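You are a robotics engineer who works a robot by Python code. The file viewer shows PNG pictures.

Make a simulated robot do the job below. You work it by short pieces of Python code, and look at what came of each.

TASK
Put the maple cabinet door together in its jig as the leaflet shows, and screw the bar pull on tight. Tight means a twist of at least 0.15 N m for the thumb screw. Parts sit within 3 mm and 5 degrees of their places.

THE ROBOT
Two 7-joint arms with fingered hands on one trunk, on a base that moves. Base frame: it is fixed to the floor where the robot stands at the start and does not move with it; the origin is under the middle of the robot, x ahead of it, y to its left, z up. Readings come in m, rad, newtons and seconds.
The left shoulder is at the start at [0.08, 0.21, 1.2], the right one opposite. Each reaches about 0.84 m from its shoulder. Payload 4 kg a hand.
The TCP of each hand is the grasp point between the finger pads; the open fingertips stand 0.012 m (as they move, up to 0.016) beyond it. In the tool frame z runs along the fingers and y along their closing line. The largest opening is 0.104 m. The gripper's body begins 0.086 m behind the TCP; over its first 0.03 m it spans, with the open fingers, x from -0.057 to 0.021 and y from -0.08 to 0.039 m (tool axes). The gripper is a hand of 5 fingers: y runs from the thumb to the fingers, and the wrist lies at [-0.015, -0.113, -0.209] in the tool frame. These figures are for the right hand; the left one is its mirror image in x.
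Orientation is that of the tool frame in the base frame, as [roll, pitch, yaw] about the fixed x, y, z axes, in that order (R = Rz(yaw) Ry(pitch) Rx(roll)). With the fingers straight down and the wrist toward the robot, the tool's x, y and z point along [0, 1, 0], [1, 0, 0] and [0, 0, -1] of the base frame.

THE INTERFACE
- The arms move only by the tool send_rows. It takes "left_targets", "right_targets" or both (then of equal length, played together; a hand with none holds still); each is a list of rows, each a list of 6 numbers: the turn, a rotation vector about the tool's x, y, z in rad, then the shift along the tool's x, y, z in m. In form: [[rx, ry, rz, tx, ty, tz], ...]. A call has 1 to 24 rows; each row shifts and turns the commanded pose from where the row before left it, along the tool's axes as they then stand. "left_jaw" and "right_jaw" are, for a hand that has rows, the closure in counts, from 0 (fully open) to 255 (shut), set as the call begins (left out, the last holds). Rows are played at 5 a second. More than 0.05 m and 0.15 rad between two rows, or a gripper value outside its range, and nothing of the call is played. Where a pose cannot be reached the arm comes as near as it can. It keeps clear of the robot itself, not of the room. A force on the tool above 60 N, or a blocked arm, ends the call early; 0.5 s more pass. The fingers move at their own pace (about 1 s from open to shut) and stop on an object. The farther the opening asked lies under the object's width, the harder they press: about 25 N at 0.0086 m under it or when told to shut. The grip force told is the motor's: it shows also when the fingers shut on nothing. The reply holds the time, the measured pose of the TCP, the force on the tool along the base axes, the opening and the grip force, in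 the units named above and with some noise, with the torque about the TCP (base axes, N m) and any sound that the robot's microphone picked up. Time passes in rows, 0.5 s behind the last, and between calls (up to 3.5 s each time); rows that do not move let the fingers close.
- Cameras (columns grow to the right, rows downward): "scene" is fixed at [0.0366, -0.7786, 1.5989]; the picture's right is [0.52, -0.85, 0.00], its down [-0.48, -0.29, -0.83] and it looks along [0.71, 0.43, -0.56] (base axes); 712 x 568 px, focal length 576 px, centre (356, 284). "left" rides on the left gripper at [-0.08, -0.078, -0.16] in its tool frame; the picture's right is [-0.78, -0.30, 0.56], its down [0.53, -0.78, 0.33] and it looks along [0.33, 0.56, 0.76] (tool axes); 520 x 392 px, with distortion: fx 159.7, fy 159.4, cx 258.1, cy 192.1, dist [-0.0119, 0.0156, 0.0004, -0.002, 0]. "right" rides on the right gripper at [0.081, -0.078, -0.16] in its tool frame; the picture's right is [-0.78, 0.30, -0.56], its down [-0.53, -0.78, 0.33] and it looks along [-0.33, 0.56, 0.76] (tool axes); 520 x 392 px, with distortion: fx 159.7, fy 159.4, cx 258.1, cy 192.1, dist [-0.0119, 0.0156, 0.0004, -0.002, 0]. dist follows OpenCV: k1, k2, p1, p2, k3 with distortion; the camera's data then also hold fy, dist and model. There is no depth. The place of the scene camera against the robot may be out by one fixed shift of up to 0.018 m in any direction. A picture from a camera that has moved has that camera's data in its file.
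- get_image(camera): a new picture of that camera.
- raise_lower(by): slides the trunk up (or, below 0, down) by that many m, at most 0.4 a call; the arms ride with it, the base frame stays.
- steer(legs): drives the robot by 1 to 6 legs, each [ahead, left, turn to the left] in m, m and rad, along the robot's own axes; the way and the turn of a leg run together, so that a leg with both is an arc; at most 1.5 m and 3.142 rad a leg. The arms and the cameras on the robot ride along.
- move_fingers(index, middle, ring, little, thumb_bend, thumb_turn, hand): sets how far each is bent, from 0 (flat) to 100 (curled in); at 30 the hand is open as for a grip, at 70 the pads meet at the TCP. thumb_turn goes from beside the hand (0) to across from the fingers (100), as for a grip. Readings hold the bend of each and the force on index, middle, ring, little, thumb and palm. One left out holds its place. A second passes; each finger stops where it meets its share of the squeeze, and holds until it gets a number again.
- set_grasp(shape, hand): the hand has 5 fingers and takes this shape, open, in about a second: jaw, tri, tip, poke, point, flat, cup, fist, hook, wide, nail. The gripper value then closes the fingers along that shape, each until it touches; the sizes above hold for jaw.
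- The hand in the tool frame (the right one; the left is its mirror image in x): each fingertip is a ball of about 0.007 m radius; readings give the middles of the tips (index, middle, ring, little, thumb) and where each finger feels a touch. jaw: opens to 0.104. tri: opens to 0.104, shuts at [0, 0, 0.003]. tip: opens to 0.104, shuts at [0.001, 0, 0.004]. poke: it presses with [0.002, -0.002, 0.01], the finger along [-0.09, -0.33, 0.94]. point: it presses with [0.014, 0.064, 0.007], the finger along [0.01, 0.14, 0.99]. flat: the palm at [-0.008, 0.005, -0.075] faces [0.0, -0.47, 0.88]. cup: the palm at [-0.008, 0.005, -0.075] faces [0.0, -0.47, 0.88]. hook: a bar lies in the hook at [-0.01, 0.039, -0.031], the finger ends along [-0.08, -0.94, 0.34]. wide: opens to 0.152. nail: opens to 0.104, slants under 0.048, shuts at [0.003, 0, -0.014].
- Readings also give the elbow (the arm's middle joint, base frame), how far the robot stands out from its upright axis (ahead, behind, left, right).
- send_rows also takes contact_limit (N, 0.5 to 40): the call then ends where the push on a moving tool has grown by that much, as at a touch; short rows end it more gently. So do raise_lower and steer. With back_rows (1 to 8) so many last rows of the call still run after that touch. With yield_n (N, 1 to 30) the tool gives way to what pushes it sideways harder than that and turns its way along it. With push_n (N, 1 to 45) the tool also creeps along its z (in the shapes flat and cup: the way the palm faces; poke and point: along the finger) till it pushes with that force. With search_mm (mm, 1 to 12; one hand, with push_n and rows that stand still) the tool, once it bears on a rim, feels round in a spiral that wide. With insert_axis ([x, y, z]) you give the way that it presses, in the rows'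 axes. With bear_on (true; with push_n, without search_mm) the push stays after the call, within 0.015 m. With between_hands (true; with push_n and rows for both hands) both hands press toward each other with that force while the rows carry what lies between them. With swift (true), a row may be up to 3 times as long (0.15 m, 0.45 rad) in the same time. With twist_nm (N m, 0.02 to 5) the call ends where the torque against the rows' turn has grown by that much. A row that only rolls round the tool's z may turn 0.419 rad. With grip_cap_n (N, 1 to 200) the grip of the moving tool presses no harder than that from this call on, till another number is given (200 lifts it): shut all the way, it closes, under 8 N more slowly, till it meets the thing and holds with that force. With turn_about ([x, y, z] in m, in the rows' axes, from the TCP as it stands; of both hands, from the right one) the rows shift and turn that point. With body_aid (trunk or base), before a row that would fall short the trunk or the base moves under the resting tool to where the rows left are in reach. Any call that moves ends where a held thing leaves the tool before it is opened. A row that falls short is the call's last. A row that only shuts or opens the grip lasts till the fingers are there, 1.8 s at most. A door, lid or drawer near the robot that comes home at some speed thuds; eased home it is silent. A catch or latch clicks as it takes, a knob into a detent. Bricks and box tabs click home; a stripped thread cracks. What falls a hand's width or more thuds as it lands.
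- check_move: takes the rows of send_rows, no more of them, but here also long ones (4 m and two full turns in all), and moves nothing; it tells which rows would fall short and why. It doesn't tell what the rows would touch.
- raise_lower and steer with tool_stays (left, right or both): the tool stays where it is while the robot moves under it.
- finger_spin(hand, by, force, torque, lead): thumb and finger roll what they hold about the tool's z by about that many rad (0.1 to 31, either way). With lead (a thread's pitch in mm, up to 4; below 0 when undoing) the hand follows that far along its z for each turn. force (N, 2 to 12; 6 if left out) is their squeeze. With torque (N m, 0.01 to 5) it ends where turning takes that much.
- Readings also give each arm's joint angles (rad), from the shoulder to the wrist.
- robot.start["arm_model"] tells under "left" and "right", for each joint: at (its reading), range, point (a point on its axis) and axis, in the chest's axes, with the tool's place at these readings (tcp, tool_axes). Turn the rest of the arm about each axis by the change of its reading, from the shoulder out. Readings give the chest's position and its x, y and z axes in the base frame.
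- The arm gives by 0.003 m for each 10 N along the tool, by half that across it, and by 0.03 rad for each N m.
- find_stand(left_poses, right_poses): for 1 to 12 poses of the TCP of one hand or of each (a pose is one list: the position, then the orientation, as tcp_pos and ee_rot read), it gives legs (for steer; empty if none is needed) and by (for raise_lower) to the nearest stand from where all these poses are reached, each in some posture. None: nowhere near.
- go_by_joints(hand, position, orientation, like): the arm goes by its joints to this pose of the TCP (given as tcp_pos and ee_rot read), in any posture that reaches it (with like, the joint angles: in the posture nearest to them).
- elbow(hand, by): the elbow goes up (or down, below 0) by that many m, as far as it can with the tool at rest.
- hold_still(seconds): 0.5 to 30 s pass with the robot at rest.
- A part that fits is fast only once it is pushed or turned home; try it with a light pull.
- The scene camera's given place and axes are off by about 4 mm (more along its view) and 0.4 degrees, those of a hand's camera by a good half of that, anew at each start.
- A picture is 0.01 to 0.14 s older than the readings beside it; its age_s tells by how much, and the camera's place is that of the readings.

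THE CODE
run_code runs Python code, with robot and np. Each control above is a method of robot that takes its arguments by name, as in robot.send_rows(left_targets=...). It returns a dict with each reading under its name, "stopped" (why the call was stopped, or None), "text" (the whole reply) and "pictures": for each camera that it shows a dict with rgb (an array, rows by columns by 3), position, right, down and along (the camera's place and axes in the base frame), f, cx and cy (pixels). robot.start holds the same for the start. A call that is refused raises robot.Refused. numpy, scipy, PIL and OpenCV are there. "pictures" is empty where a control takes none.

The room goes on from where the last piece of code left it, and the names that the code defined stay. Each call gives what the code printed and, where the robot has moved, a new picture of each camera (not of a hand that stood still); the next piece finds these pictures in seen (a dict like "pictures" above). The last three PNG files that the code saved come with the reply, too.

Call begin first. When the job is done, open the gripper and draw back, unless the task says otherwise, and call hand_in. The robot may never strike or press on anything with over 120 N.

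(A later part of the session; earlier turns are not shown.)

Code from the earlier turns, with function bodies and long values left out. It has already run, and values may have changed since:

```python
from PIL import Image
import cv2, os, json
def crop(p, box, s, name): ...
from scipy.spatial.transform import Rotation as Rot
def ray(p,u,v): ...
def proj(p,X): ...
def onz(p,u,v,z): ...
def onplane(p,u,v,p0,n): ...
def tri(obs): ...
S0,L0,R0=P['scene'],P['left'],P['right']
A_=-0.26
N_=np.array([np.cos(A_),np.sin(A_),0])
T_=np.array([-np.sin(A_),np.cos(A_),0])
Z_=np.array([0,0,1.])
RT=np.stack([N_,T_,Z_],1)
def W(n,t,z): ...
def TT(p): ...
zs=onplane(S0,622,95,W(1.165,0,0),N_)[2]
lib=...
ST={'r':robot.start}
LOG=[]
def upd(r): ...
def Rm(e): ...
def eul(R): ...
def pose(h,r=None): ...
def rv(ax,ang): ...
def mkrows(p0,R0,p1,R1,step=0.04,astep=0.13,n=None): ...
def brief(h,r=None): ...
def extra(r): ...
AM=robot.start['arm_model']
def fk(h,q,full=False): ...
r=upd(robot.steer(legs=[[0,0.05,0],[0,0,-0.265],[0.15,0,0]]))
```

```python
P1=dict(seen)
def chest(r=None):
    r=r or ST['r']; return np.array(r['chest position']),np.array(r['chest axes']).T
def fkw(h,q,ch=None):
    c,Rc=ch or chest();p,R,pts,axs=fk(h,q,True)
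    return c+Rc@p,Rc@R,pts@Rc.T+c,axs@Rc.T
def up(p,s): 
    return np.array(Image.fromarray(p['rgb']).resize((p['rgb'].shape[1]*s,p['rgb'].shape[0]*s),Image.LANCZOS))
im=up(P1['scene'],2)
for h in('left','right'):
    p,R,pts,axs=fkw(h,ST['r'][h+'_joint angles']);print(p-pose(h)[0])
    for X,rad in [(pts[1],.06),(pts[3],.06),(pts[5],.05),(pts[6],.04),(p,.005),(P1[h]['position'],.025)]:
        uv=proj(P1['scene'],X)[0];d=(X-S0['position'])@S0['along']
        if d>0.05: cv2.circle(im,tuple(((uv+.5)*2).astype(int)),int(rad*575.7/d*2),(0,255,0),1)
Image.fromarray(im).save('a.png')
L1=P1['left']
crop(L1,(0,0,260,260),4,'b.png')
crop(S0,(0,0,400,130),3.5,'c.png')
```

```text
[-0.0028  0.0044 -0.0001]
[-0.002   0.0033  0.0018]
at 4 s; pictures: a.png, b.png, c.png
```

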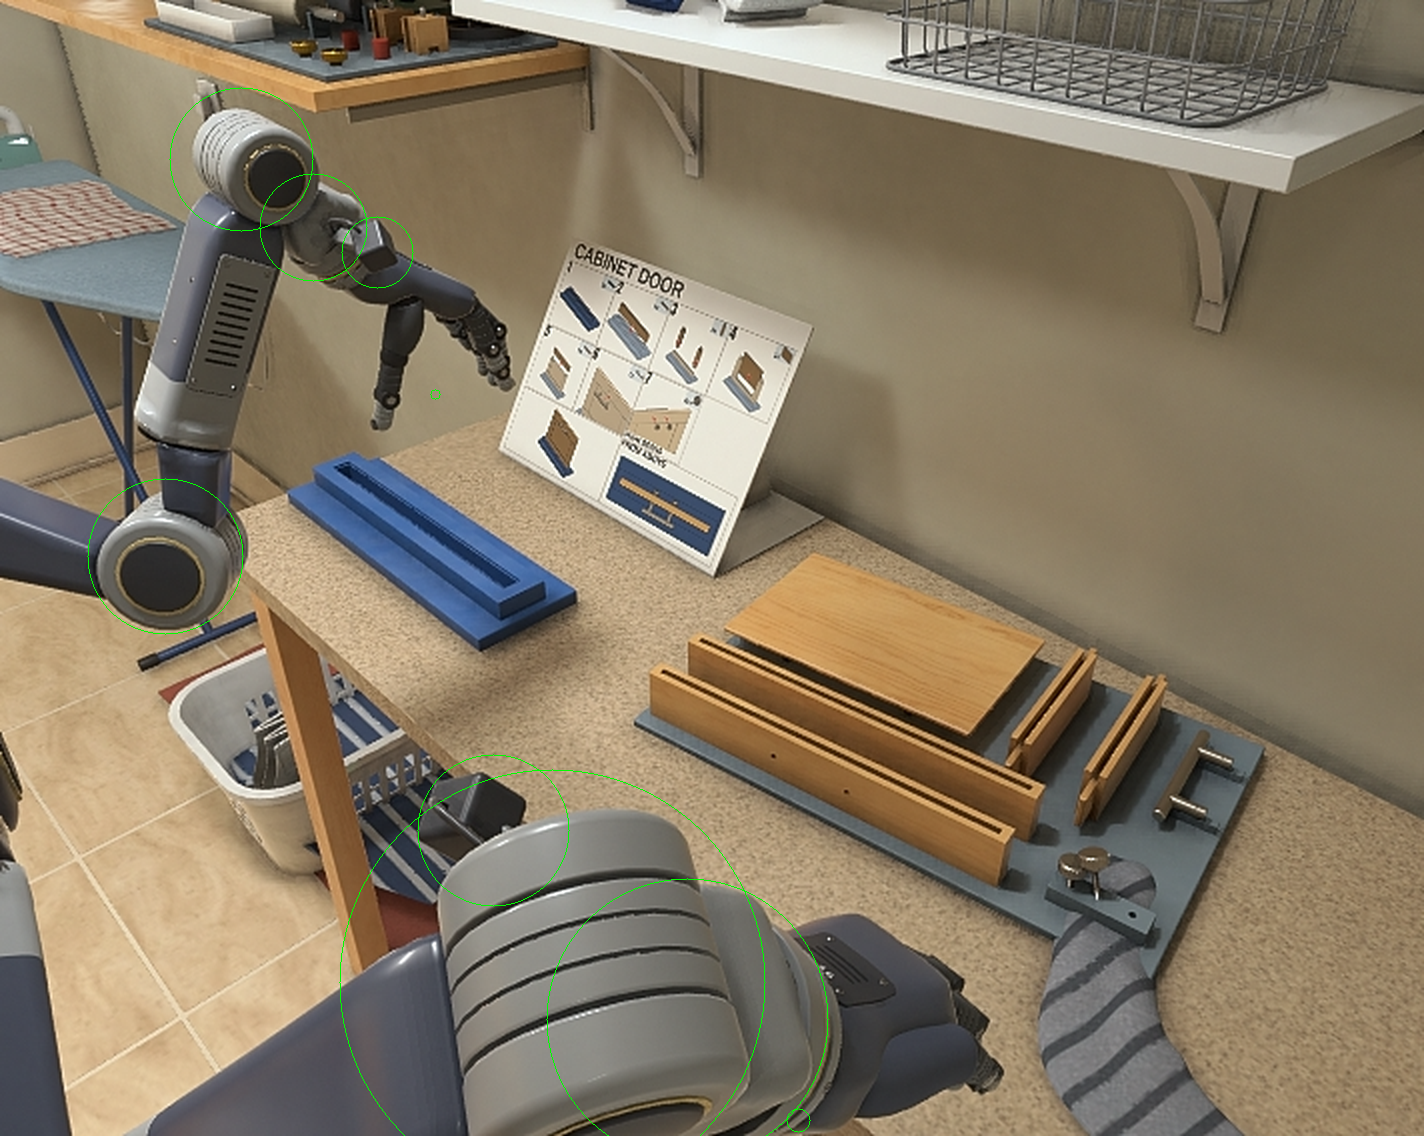

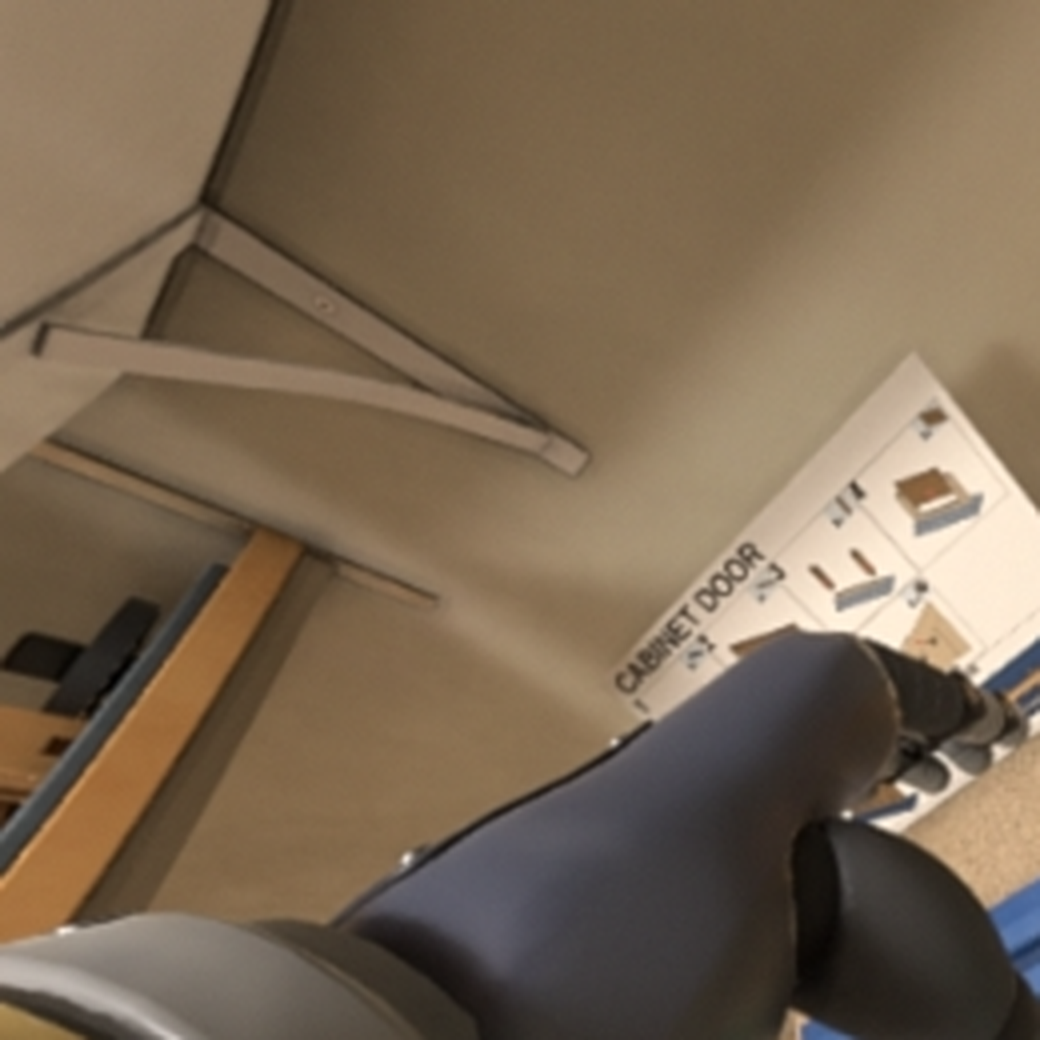

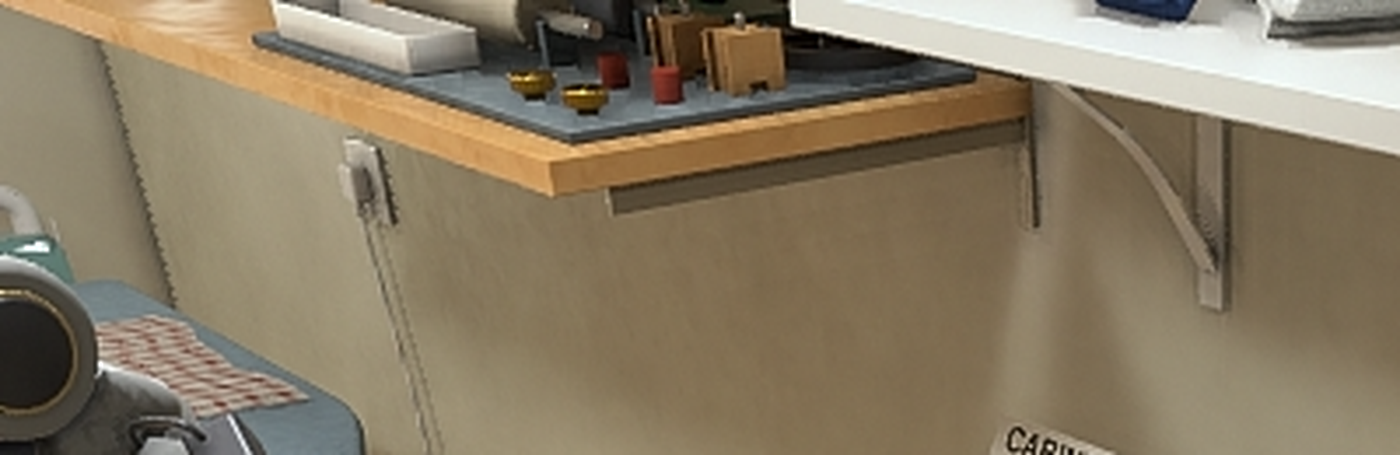

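```python
def TR(obs):
    X,e=tri(obs);return TT(X),e
print('brk2 bottom',TR([(S0,347,88),(L1,146,115.5)]))
print('brk2 brace top',TR([(S0,303,25),(L1,10,84)]))
print('wood rail bottom',TR([(S0,296,64),(L1,109.5,150)]))
print('wood back top',TR([(S0,293,23),(L1,64,133)]))
print('leaf TR',TR([(S0,406.8,163),(L0,284.5,3),(L1,228.3,88)]))
print('leaf TL',TR([(S0,287,119),(L0,192,92),(L1,152.5,168)]))
print('wood front corner, z1.33',TT(onz(S0,158,55,1.305)),TT(onz(S0,158,55,1.315)))
print([TT(onz(S0,644,96,z)) for z in (1.38,1.39,1.4)],[TT(onz(S0,226,8,z)) for z in (1.38,1.39,1.4)])
print('shelf under at bracket',TT(onplane(L1,51,50,W(1.19,0,0),N_)))
```

```text
brk2 bottom (array([1.1961, 0.2914, 1.2241]), array([0.0052, 0.0052]))
brk2 brace top (array([1.0322, 0.2711, 1.3955]), array([0.0232, 0.0232]))
wood rail bottom (array([1.1995, 0.4894, 1.2446]), array([0.0043, 0.0043]))
wood back top (array([1.1923, 0.4864, 1.3445]), array([0.0061, 0.0061]))
leaf TR (array([1.1331, 0.0328, 1.1275]), array([0.0055, 0.0018, 0.0038]))
leaf TL (array([1.1137, 0.4233, 1.1366]), array([0.0053, 0.0042, 0.0043]))
wood front corner, z1.33 [0.8571 0.5479 1.305 ] [0.836 0.504 1.315]
[array([ 1.0478, -0.4492,  1.38  ]), array([ 1.0106, -0.4627,  1.39  ]), array([ 0.9735, -0.4761,  1.4   ])] [array([1.056 , 0.5605, 1.38  ]), array([1.0185, 0.5009, 1.39  ]), array([0.9811, 0.4414, 1.4   ])]
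shelf under at bracket [1.19   0.2793 1.4138]
at 4 s; pictures: none, as the robot has not moved
```

```python
lib=r'''
from scipy.optimize import least_squares
def fk_fast(h,q):
    m=AMF[h];R=np.eye(3);t=np.zeros(3);pts=np.zeros((7,3));axs=np.zeros((7,3))
    for i in range(7):
        p=m['p'][i];pts[i]=R@p+t;axs[i]=R@m['a'][i]
        d=q[i]-m['at'][i];Ri=np.eye(3)+np.sin(d)*m['K'][i]+(1-np.cos(d))*m['K2'][i]
        t=t+R@(p-Ri@p);R=R@Ri
    return R@m['tcp']+t,R@m['Rt'],pts,axs
AMF={}
for h_ in('left','right'):
    m=AM[h_];a=np.array(m['axis']);a/=np.linalg.norm(a,axis=1)[:,None]
    K=[np.array([[0,-v[2],v[1]],[v[2],0,-v[0]],[-v[1],v[0],0]]) for v in a]
    AMF[h_]=dict(a=a,p=np.array(m['point']),at=np.array(m['at']),K=K,K2=[k@k for k in K],tcp=np.array(m['tcp']),Rt=Rot.from_matrix(np.array(m['tool_axes']).T).as_matrix(),lo=np.array(m['range'])[:,0],hi=np.array(m['range'])[:,1])
def fkw(h,q,ch=None):
    c,Rc=ch or chest();p,R,pts,axs=fk_fast(h,q)
    return c+Rc@p,Rc@R,pts@Rc.T+c,axs@Rc.T
def mkch(n,t,z,yaw=0): return W(n,t,z),RT@rv(Z_,yaw)
def ik(h,p,R,q0,ch=None,it=60,margin=0.03):
    c,Rc=ch or chest();pl=Rc.T@(np.array(p)-c);Rl=Rc.T@R;m=AMF[h];lo=m['lo']+margin;hi=m['hi']-margin
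    q=np.clip(np.array(q0,float),lo,hi)
    for i in range(it):
        P_,R_,pts,axs=fk_fast(h,q)
        e=np.r_[pl-P_,0.3*Rot.from_matrix(Rl@R_.T).as_rotvec()]
        if np.linalg.norm(e)<2e-4: break
        J=np.vstack([np.cross(axs,P_-pts).T,0.3*axs.T])
        for k in range(2):
            dq=J.T@np.linalg.solve(J@J.T+1e-4*np.eye(6),e)
            bad=((q<=lo+1e-6)&(dq<0))|((q>=hi-1e-6)&(dq>0))
            if not bad.any(): break
            J=J.copy();J[:,bad]=0
        s=np.abs(dq).max()
        if s>0.4:dq*=0.4/s
        q=np.clip(q+dq,lo,hi)
    return q,np.linalg.norm(e)
def iks(h,p,R,ch=None,n=25,seed=0):
    rng=np.random.default_rng(seed);m=AMF[h];out=[]
    for i in range(n):
        q,e=ik(h,p,R,rng.uniform(m['lo'],m['hi']),ch)
        if e<1e-3: out.append(q)
    return out
def jm(h,q): m=AMF[h];return float(np.min(np.minimum(q-m['lo'],m['hi']-q)))
HS=np.array([[-0.015,-0.113,-0.209,.056],[-0.015,-0.071,-0.153,.042],[-0.015,-0.05,-0.125,.04],[-0.018,-0.025,-0.098,.038],[-0.002,0.012,-0.075,.024],[-0.035,0.012,-0.075,.024],
  [0.081,-0.078,-0.16,.022],[0.088,-0.088,-0.174,.026],[0.05,-0.08,-0.165,.015]])
def hand_spheres(h,p,R):
    S=HS.copy()
    if h=='left':S[:,0]*=-1
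    return np.c_[S[:,:3]@R.T+p,S[:,3]]
def arm_spheres(h,q,ch=None):
    p,R,pts,axs=fkw(h,q,ch);S=[]
    for f in np.linspace(.2,1,5):S.append(np.r_[pts[1]+(pts[3]-pts[1])*f,0.055 if f<1 else 0.065])
    for f in np.linspace(.15,.85,6):S.append(np.r_[pts[3]+(pts[5]-pts[3])*f,0.05])
    return np.vstack([S,hand_spheres(h,p,R)])
BOX={'wall':([1.195,-3,0],[2,3,3]),'rwall':([-3,-2,0],[2,-0.88,3]),'table':([0.575,-0.86,0.80],[1.19,0.545,0.862]),
 'wshelf':([0.97,-0.48,1.395],[1.2,0.47,1.7]),'woodshelf':([0.81,0.475,1.295],[1.2,1.4,1.55])}
CAPS={'brk2':([1.19,0.29,1.224],[1.03,0.29,1.40],0.015),'brk1':([1.19,-0.365,1.224],[1.03,-0.365,1.40],0.015)}
def d_box(X,lo,hi):
    d=np.maximum(np.array(lo)-X,X-np.array(hi));return np.linalg.norm(np.maximum(d,0),axis=1)+np.minimum(d.max(1),0)
def d_seg(X,a,b):
    a=np.array(a);b=np.array(b);f=np.clip((X-a)@(b-a)/((b-a)@(b-a)),0,1);return np.linalg.norm(X-a-f[:,None]*(b-a),axis=1)
def clear(S,boxes=None):
    X=S[:,:3]@RT;out={}
    for k,(lo,hi) in {**BOX,**(boxes or {})}.items():out[k]=(d_box(X,lo,hi)-S[:,3]).min()
    for k,(a,b,r_) in CAPS.items():out[k]=(d_seg(X,a,b)-S[:,3]-r_).min()
    Y=X.copy();dt=np.maximum(np.maximum(0.025-Y[:,1],Y[:,1]-0.455),0);Y[:,1]=0
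    out['leaflet']=(np.hypot(d_seg(Y,[0.982,0,0.862],[1.125,0,1.137]),dt)-S[:,3]).min()
    k=min(out,key=out.get);return round(float(out[k]),3),k
def toolR(z,y):
    z=RT@np.array(z,float);z/=np.linalg.norm(z);y=RT@np.array(y,float);y-=z*(y@z);y/=np.linalg.norm(y)
    return np.stack([np.cross(y,z),y,z],1)
CAM={}
for h_ in('left','right'):
    p_,R_=pose(h_,robot.start);c_=robot.start['pictures'][h_]
    CAM[h_]=(R_.T@(c_['position']-p_),R_.T@np.stack([c_['right'],c_['down'],c_['along']],1))
def camat(h,p,R):
    c=dict(robot.start['pictures'][h]);Rc=R@CAM[h][1];c.update(position=p+R@CAM[h][0],right=Rc[:,0],down=Rc[:,1],along=Rc[:,2]);return c
def simpath(h,p1,R1,boxes=None,q0=None,p0=None,R0=None,ch=None,n=10):
    if p0 is None:p0,R0=pose(h)
    q=np.array(ST['r'][h+'_joint angles']) if q0 is None else q0
    w=Rot.from_matrix(R0.T@R1).as_rotvec();worst=(9,'');emax=0;jmin=9
    for f in np.linspace(0,1,n+1)[1:]:
        q,e=ik(h,p0+(p1-p0)*f,R0@Rot.from_rotvec(w*f).as_matrix(),q,ch,margin=0.0)
        worst=min(worst,clear(arm_spheres(h,q,ch),boxes));emax=max(emax,e);jmin=min(jmin,jm(h,q))
    return dict(q=q,clear=worst,err=round(emax,4),jm=round(jmin,2))
def chk(h,p1,R1,p0=None,R0=None):
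    if p0 is None:p0,R0=pose(h)
    rows=mkrows(p0,R0,p1,R1,0.06,0.2)
    if len(rows)>24: rows=mkrows(p0,R0,p1,R1,n=24)
    return robot.check_move(**{h+'_targets':rows})['text']
def goto(h,p1,R1=None,step=0.035,astep=0.12,jaw=None,check=True,quiet=False,n=None,**kw):
    p0,R0=pose(h)
    if R1 is None:R1=R0
    p1=np.array(p1,float)
    if check:
        t=chk(h,p1,R1)
        if not t.startswith('every row'): print('NOT MOVED:',t);return None
    rows=mkrows(p0,R0,p1,R1,step,astep,n)
    for i in range(0,len(rows),24):
        a={h+'_targets':rows[i:i+24]}
        if jaw is not None:a[h+'_jaw']=int(jaw)
        r=upd(robot.send_rows(**a,**kw))
        if r['stopped']:break
    if not quiet: brief(h);extra(r)
    return r
def gj(h,p,R,like=None):
    r=upd(robot.go_by_joints(hand=h,position=[float(x) for x in p],orientation=eul(R),**({} if like is None else dict(like=[float(x) for x in like]))))
    brief(h);extra(r);return r
def snap(c): return robot.get_image(camera=c)['pictures'][c]
'''
exec(lib); open('lib2.py','w').write(lib)
Rdown=toolR([0,0,-1],[1,0,0])
for h,t in(('left',0.25),('right',-0.25)):
    ch=mkch(0.2,0.0,1.35)
    sols=iks(h,W(0.75,t,1.0),Rdown,ch)
    for q in sols[:12]: print(h,q.round(2),round(jm(h,q),2),TT(fkw(h,q,ch)[2][3]).round(2),clear(arm_spheres(h,q,ch)))
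print(CAM)
```

```text
left [-0.31  1.86  2.53  1.6  -0.84 -0.54 -1.93] 0.03 [0.54 0.12 1.45] (0.189, 'table')
left [-0.67  0.73  1.24  1.6   2.83  1.3   2.47] 0.03 [0.42 0.08 1.12] (0.189, 'table')
left [-0.5   1.69  2.25  1.6  -0.83 -0.72 -1.64] 0.32 [0.53 0.06 1.4 ] (0.189, 'table')
left [ 0.8   0.55 -0.91  1.6  -2.81  1.29 -2.95] 0.05 [0.37 0.33 1.09] (0.189, 'table')
left [ 0.83  1.64 -2.18  1.6  -2.3   0.6  -1.83] 0.39 [0.47 0.44 1.38] (0.189, 'table')
left [ 0.79  1.69 -2.25  1.6  -2.3   0.55 -1.74] 0.31 [0.48 0.43 1.4 ] (0.189, 'table')
left [ 0.9   0.63 -1.09  1.6   0.4  -1.26  0.29] 0.75 [0.37 0.36 1.1 ] (0.189, 'table')
left [-0.31  1.86  2.53  1.6   2.3   0.54  1.21] 0.03 [0.54 0.12 1.45] (0.189, 'table')
left [ 0.92  0.67 -1.15  1.6   0.42 -1.24  0.33] 0.77 [0.37 0.37 1.11] (0.189, 'table')
left [-0.32  1.85  2.51  1.6  -0.84 -0.55 -1.91] 0.05 [0.54 0.11 1.45] (0.189, 'table')
left [-0.47  1.72  2.29  1.6   2.31  0.7   1.46] 0.28 [0.53 0.06 1.41] (0.189, 'table')
left [-0.31  1.86  2.53  1.6   2.3   0.54  1.21] 0.03 [0.54 0.12 1.45] (0.189, 'table')
right [-0.3   1.86  2.53  1.6  -0.85 -0.55 -1.93] 0.03 [ 0.54 -0.11  1.45] (0.189, 'table')
right [-0.66  0.74  1.25  1.6   2.83  1.3   2.44] 0.03 [ 0.42 -0.07  1.13] (0.189, 'table')
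right [-0.49  1.68  2.24  1.6  -0.82 -0.74 -1.64] 0.33 [ 0.53 -0.05  1.4 ] (0.189, 'table')
right [ 0.81  0.55 -0.91  1.6  -2.8   1.29 -2.96] 0.05 [ 0.37 -0.33  1.09] (0.189, 'table')
right [ 0.83  1.65 -2.2   1.6  -2.29  0.58 -1.83] 0.37 [ 0.47 -0.44  1.39] (0.189, 'table')
right [ 0.79  1.7  -2.26  1.6  -2.3   0.53 -1.74] 0.3 [ 0.47 -0.43  1.4 ] (0.189, 'table')
right [ 0.9   0.63 -1.08  1.6   0.41 -1.25  0.28] 0.75 [ 0.37 -0.35  1.1 ] (0.189, 'table')
right [-0.29  1.86  2.54  1.6   2.3   0.55  1.21] 0.03 [ 0.54 -0.11  1.45] (0.189, 'table')
right [ 0.92  0.65 -1.12  1.6   0.42 -1.24  0.3 ] 0.76 [ 0.37 -0.36  1.11] (0.189, 'table')
right [-0.31  1.85  2.51  1.6  -0.85 -0.56 -1.91] 0.05 [ 0.54 -0.11  1.45] (0.189, 'table')
right [-0.48  1.69  2.25  1.6   2.32  0.73  1.49] 0.32 [ 0.53 -0.06  1.4 ] (0.189, 'table')
right [-0.29  1.86  2.54  1.6   2.3   0.55  1.21] 0.03 [ 0.54 -0.11  1.45] (0.189, 'table')
{'left': (array([-0.0794, -0.0778, -0.1586]), array([[-0.7762,  0.5347,  0.3344],
       [-0.2968, -0.7776,  0.5545],
       [ 0.5564,  0.3311,  0.762 ]])), 'right': (array([ 0.0807, -0.0765, -0.159 ]), array([[-0.7746, -0.5356, -0.3364],
       [ 0.2966, -0.7772,  0.5548],
       [-0.5587,  0.3301,  0.7609]]))}
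at 4 s; pictures: none, as the robot has not moved
```

```python
r=upd(robot.raise_lower(by=0.15));print(r['chest position'],r['stopped'])
qn=np.array([0.9,0.63,-1.09,1.6,0.4,-1.26,0.29])
for h,p in(('right',W(0.62,-0.30,1.12)),('left',W(0.64,0.27,1.12))):
    q,e=ik(h,p,Rdown,qn);print(q,e,clear(arm_spheres(h,q)))
    gj(h,p,Rdown,q);print(ST['r'][h+'_joint angles'])
r=upd(robot.steer(legs=[[0.12,0.0,0.005]]));print(TT(r['chest position']),r['robot x, y, heading'],r['stopped'])
```

```text
[0.1478, 0.0082, 1.347] None
[ 1.1615  0.8092 -0.901   1.8559  0.7327 -1.6048  0.1051] 0.00012162555680183942 (0.309, 'table')
right T [ 0.6209 -0.3012  1.1198] z [-0.003  0.002 -1.   ] y [ 1.    -0.005 -0.003] F [-1.   0.9  0.5] M [-0.01  0.03  0.02] op 0.1034 gf 0.0 | stop: None
[1.251, 0.904, -1.052, 1.862, 0.815, -1.522, 0.197]
[ 0.8337  0.7981 -0.9678  1.9246  0.5131 -1.6753  0.4482] 3.3663446685071004e-05 (0.229, 'woodshelf')
left T [0.64   0.27   1.1192] z [ 0.004  0.    -1.   ] y [1.    0.004 0.004] F [-0.7 -0.3  0.4] M [ 0.01 -0.02 -0.02] op 0.1036 gf 0.1 | stop: None
[0.817, 0.764, -0.929, 1.937, 0.483, -1.691, 0.419]
[0.2589 0.0476 1.3512] [0.2553, -0.0218, -0.264] None
at 14 s; pictures: scene, right, left
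```

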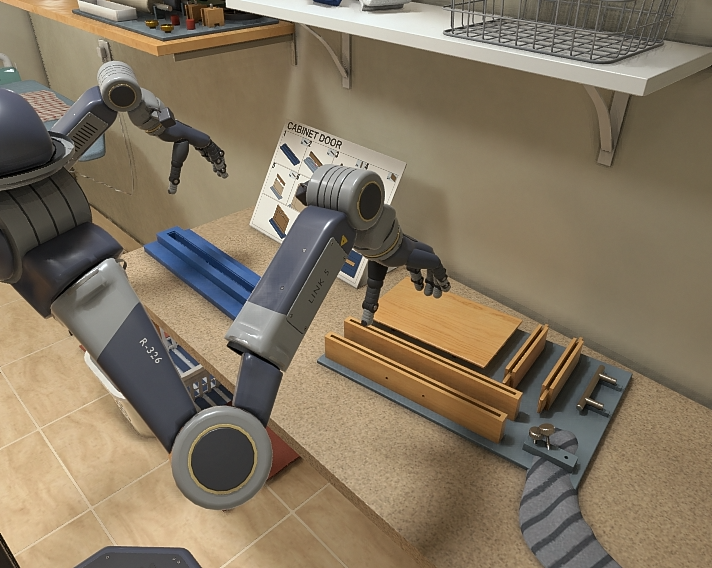

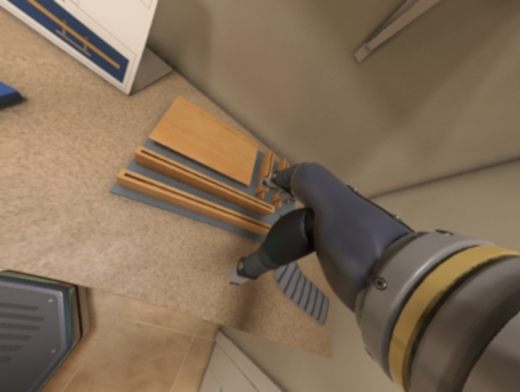

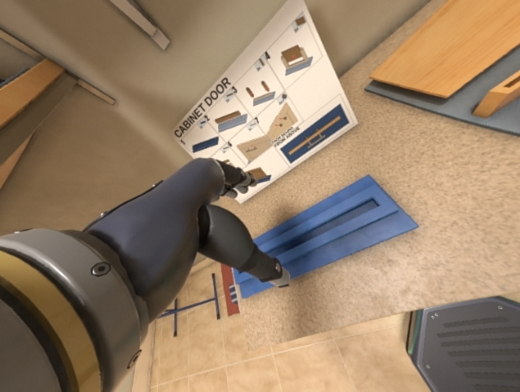

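```python
PICS={'s0':S0,'l0':L0,'r0':R0,'l1':P1['left'],'r1':P1['right'],'s1':P1['scene'],'l2':seen['left'],'r2':seen['right']}
def ortho(p,o,ex,ey,w,h,res,interp=cv2.INTER_CUBIC):
    # o: world point of the top left; ex, ey unit vectors; size in m
    nx,ny=int(round(w/res)),int(round(h/res));X,Y=np.meshgrid((np.arange(nx)+.5)*res,(np.arange(ny)+.5)*res)
    Pw=np.array(o)+X[...,None]*np.array(ex)+Y[...,None]*np.array(ey)
    uv=proj(p,Pw.reshape(-1,3)).reshape(ny,nx,2).astype(np.float32)
    return cv2.remap(p['rgb'],uv[...,0],uv[...,1],interp)
ed=W(-0.143,0,-0.275);ed/=np.linalg.norm(ed)
ims=[]
for i,p in enumerate([W(0.90,0.26,1.0),W(0.90,0.40,1.0),W(0.90,0.47,0.97)]):
    print(simpath('left',p,Rdown))
    r=goto('left',p,Rdown)
    if r is None:break
    PICS['lf%d'%i]=snap('left')
    Image.fromarray(ortho(PICS['lf%d'%i],W(1.125,0.47,1.137),-T_,ed,0.46,0.33,0.00035)).save('lf%d.png'%i)
```

```text
{'q': array([ 0.5333,  0.8445, -0.9424,  1.2027,  0.4362, -1.134 ,  0.37  ]), 'clear': (0.136, 'leaflet'), 'err': np.float64(0.0), 'jm': 0.38}
left T [0.8988 0.2587 0.9986] z [ 0.003  0.001 -1.   ] y [ 1.    -0.003  0.003] F [ 0.7 -0.1  0.1] M [ 0.01  0.   -0.03] op 0.1036 gf 0.1 | stop: None
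  > left joints allow a turn about the tool's z of: [1.396, -1.745]
{'q': array([ 0.7513,  0.8973, -0.8739,  1.0655,  0.6534, -1.0619, -0.0083]), 'clear': (0.051, 'woodshelf'), 'err': np.float64(0.0002), 'jm': 0.88}
left T [0.9003 0.4    1.0028] z [-0.002  0.002 -1.   ] y [ 1.     0.005 -0.002] F [-0.2  0.9  0.7] M [ 0.01 -0.02  0.01] op 0.1036 gf 0.0 | stop: None
  > left joints allow a turn about the tool's z of: [1.047, -1.745]
{'q': array([ 0.7853,  0.9309, -0.8229,  0.8499,  0.7752, -0.9545, -0.2481]), 'clear': (0.048, 'woodshelf'), 'err': np.float64(0.0001), 'jm': 0.81}
left T [0.9004 0.4713 0.9688] z [-0.004  0.002 -1.   ] y [ 1.    -0.005 -0.004] F [ 0.   0.7 -0.1] M [-0.02  0.    0.  ] op 0.1036 gf 0.0 | stop: None
  > left joints allow a turn about the tool's z of: [0.698, -1.571]
at 19 s; pictures: scene, left, lf0.png, lf1.png, lf2.png
```

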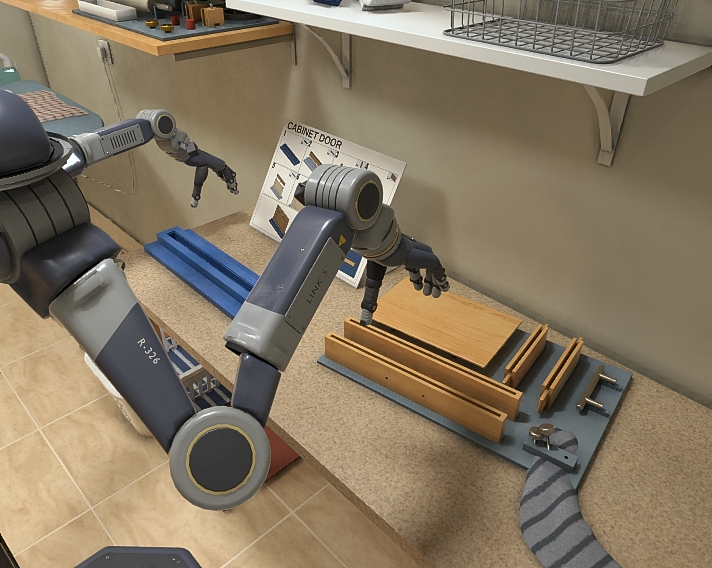

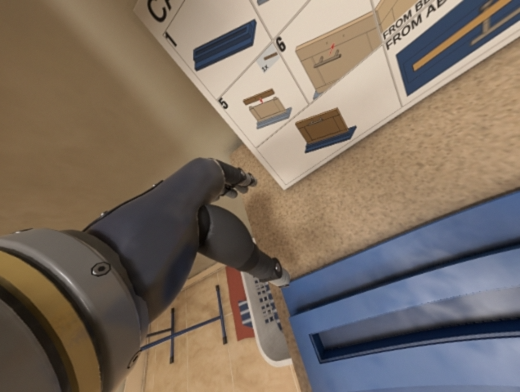

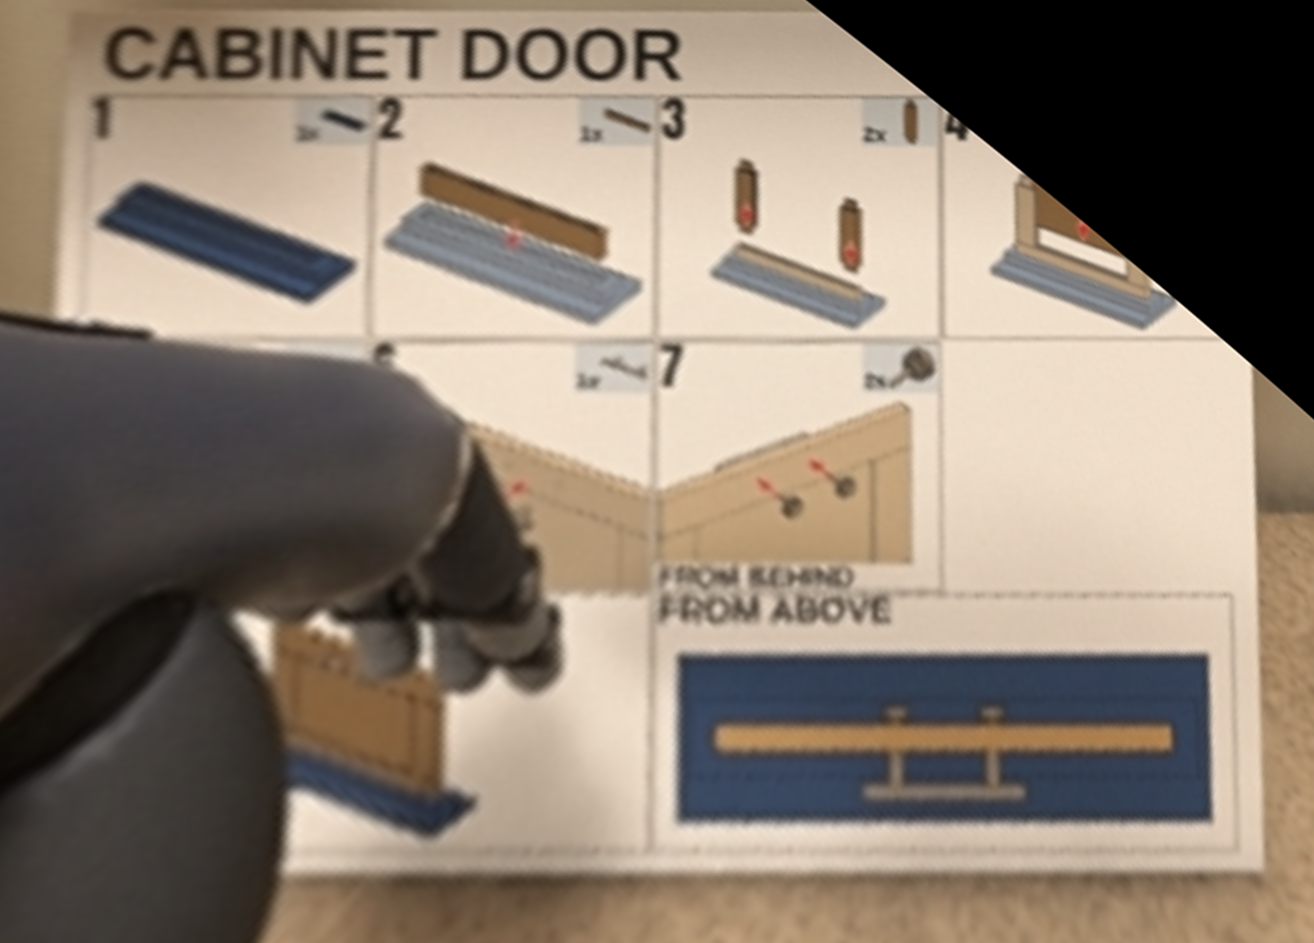

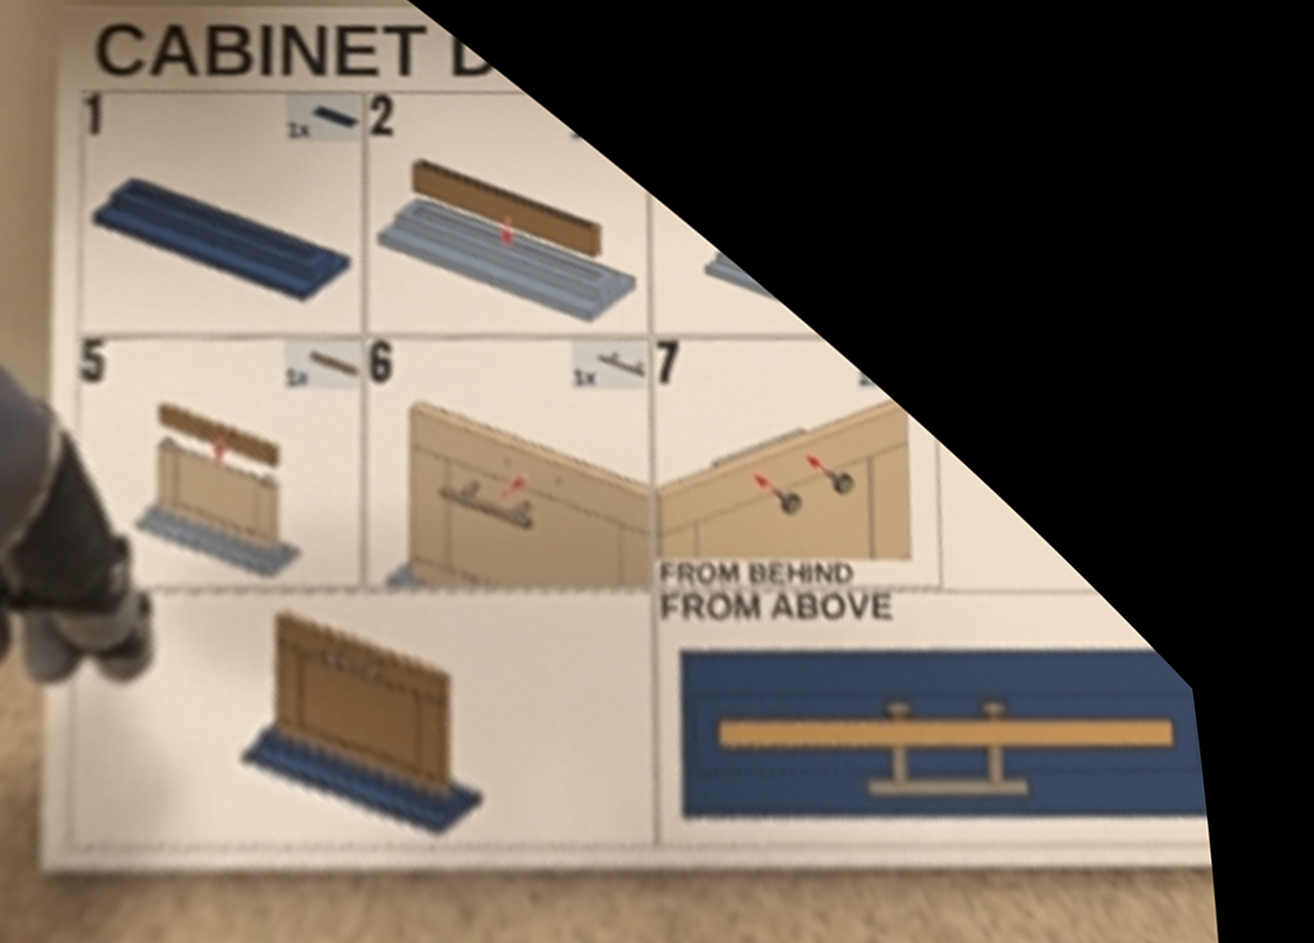

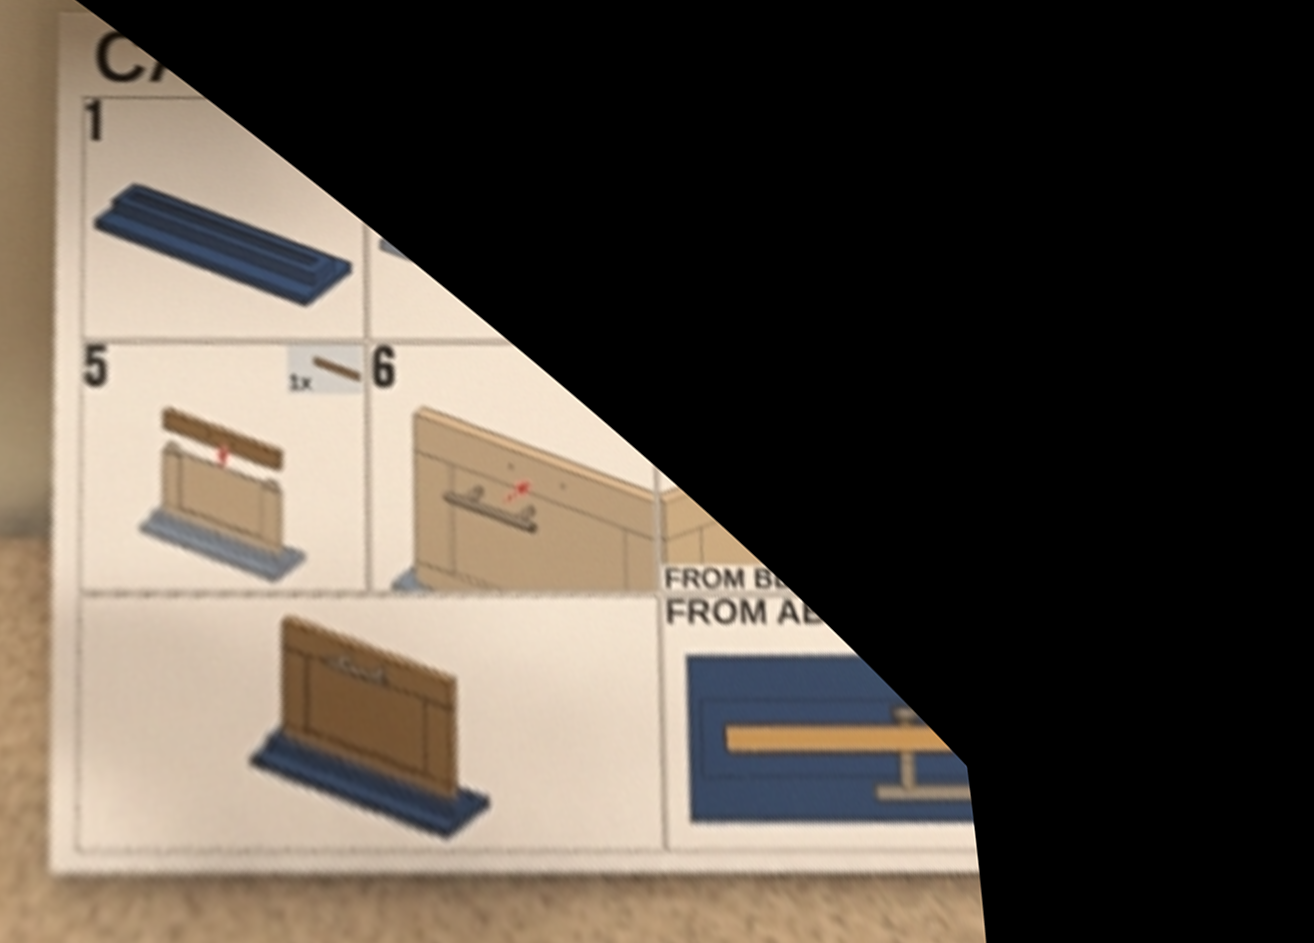

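```python
for i in range(5):
    g=robot.get_image(camera='left');p=g['pictures']['left'];print(p['position'],p['along'],p['age_s'],g.get('time'))
print(g['text'][:600])
for i in range(3):
    r=upd(robot.hold_still(seconds=0.5));print(r['left_tcp_pos'],r['left_ee_rot'],r['left_ft_force'],r['left_torque'],r['left_joint angles'],r['chest position'])
views=[(W(0.86,0.40,1.0),0,0),(W(0.80,0.36,0.98),0.6,0),(W(0.80,0.30,0.98),-0.6,0),(W(0.86,0.22,1.0),-1.0,0),(W(0.84,0.15,0.99),0,0),(W(0.80,0.20,1.02),0.5,0.3),(W(0.85,0.25,1.05),-0.3,-0.4)]
for i,(p,yaw,pit) in enumerate(views):
    R=rv(Z_,yaw)@rv(T_,pit)@Rdown
    s=simpath('left',p,R);print(s)
    if s['clear'][0]<0.03 or s['err']>0.002: continue
    r=goto('left',p,R,quiet=True)
    if r is None:continue
    upd(robot.hold_still(seconds=0.5))
    PICS['lj%d'%i]=snap('left')
ks=[k for k in PICS if k.startswith('lj')];print(ks)
def sheet(ps,cols,name,s=1):
    ims=[np.array(Image.fromarray(p['rgb'] if isinstance(p,dict) else p)) for p in ps]
    h=max(i.shape[0] for i in ims);w=max(i.shape[1] for i in ims);rows=(len(ims)+cols-1)//cols
    o=np.zeros((h*rows,w*cols,3),np.uint8)
    for i,m in enumerate(ims):o[(i//cols)*h:(i//cols)*h+m.shape[0],(i%cols)*w:(i%cols)*w+m.shape[1]]=m
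    Image.fromarray(o).resize((int(o.shape[1]*s),int(o.shape[0]*s)),Image.LANCZOS).save(name)
sheet([PICS[k] for k in ks],3,'a.png')
```

```text
[0.8959 0.1656 1.1281] [ 0.6225  0.1781 -0.762 ] 0.029 None
[0.8959 0.1656 1.1281] [ 0.6225  0.1781 -0.762 ] 0.029 None
[0.8959 0.1656 1.1281] [ 0.6225  0.1781 -0.762 ] 0.029 None
[0.8959 0.1656 1.1281] [ 0.6225  0.1781 -0.762 ] 0.029 None
[0.8959 0.1656 1.1281] [ 0.6225  0.1781 -0.762 ] 0.029 None
taken
[0.9908, 0.2239, 0.9685] [-3.138, -0.004, 1.308] [0.6, 0.6, -0.2] [0.01, -0.01, 0.02] [0.782, 0.93, -0.803, 0.838, 0.777, -0.958, -0.274] [0.2631, -0.0189, 1.3495]
[0.9922, 0.2236, 0.9686] [-3.138, -0.004, 1.308] [-0.1, -0.2, -0.5] [-0.02, -0.01, -0.04] [0.782, 0.93, -0.803, 0.838, 0.777, -0.958, -0.272] [0.263, -0.0189, 1.3495]
[0.9922, 0.2237, 0.9686] [-3.138, -0.004, 1.308] [-0.3, -0.1, 0.1] [0.0, -0.03, -0.01] [0.782, 0.93, -0.803, 0.838, 0.777, -0.958, -0.272] [0.263, -0.0189, 1.3495]
{'q': array([ 0.8569,  0.7828, -0.8771,  1.2698,  0.5906, -1.1465, -0.0051]), 'clear': (0.057, 'woodshelf'), 'err': np.float64(0.0002), 'jm': 0.85}
{'q': array([ 0.8013,  0.5344, -0.945 ,  1.5609, -0.013 , -1.4035,  0.7778]), 'clear': (0.077, 'woodshelf'), 'err': np.float64(0.0), 'jm': 0.6}
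{'q': array([ 0.9562,  0.6996, -1.0612,  1.4225,  0.9117, -1.1963, -0.5071]), 'clear': (0.117, 'woodshelf'), 'err': np.float64(0.0), 'jm': 0.67}
{'q': array([ 0.5777,  0.9537, -0.99  ,  1.0413,  1.216 , -1.2065, -0.8325]), 'clear': (0.108, 'woodshelf'), 'err': np.float64(0.0), 'jm': 0.8}
{'q': array([ 0.4096,  0.727 , -1.0502,  1.4164,  0.2328, -1.2709,  0.6778]), 'clear': (0.131, 'woodshelf'), 'err': np.float64(0.0), 'jm': 0.74}
{'q': array([ 0.3651,  0.8124, -0.8653,  1.3999,  0.3236, -1.7432,  0.9811]), 'clear': (0.18, 'table'), 'err': np.float64(0.0), 'jm': 0.26}
{'q': array([ 0.9771,  0.569 , -1.1163,  1.648 ,  0.5973, -0.8321, -0.0734]), 'clear': (0.17, 'woodshelf'), 'err': np.float64(0.0), 'jm': 0.32}
['lj0', 'lj1', 'lj2', 'lj3', 'lj4', 'lj5', 'lj6']
at 37 s; pictures: scene, left, a.png
```

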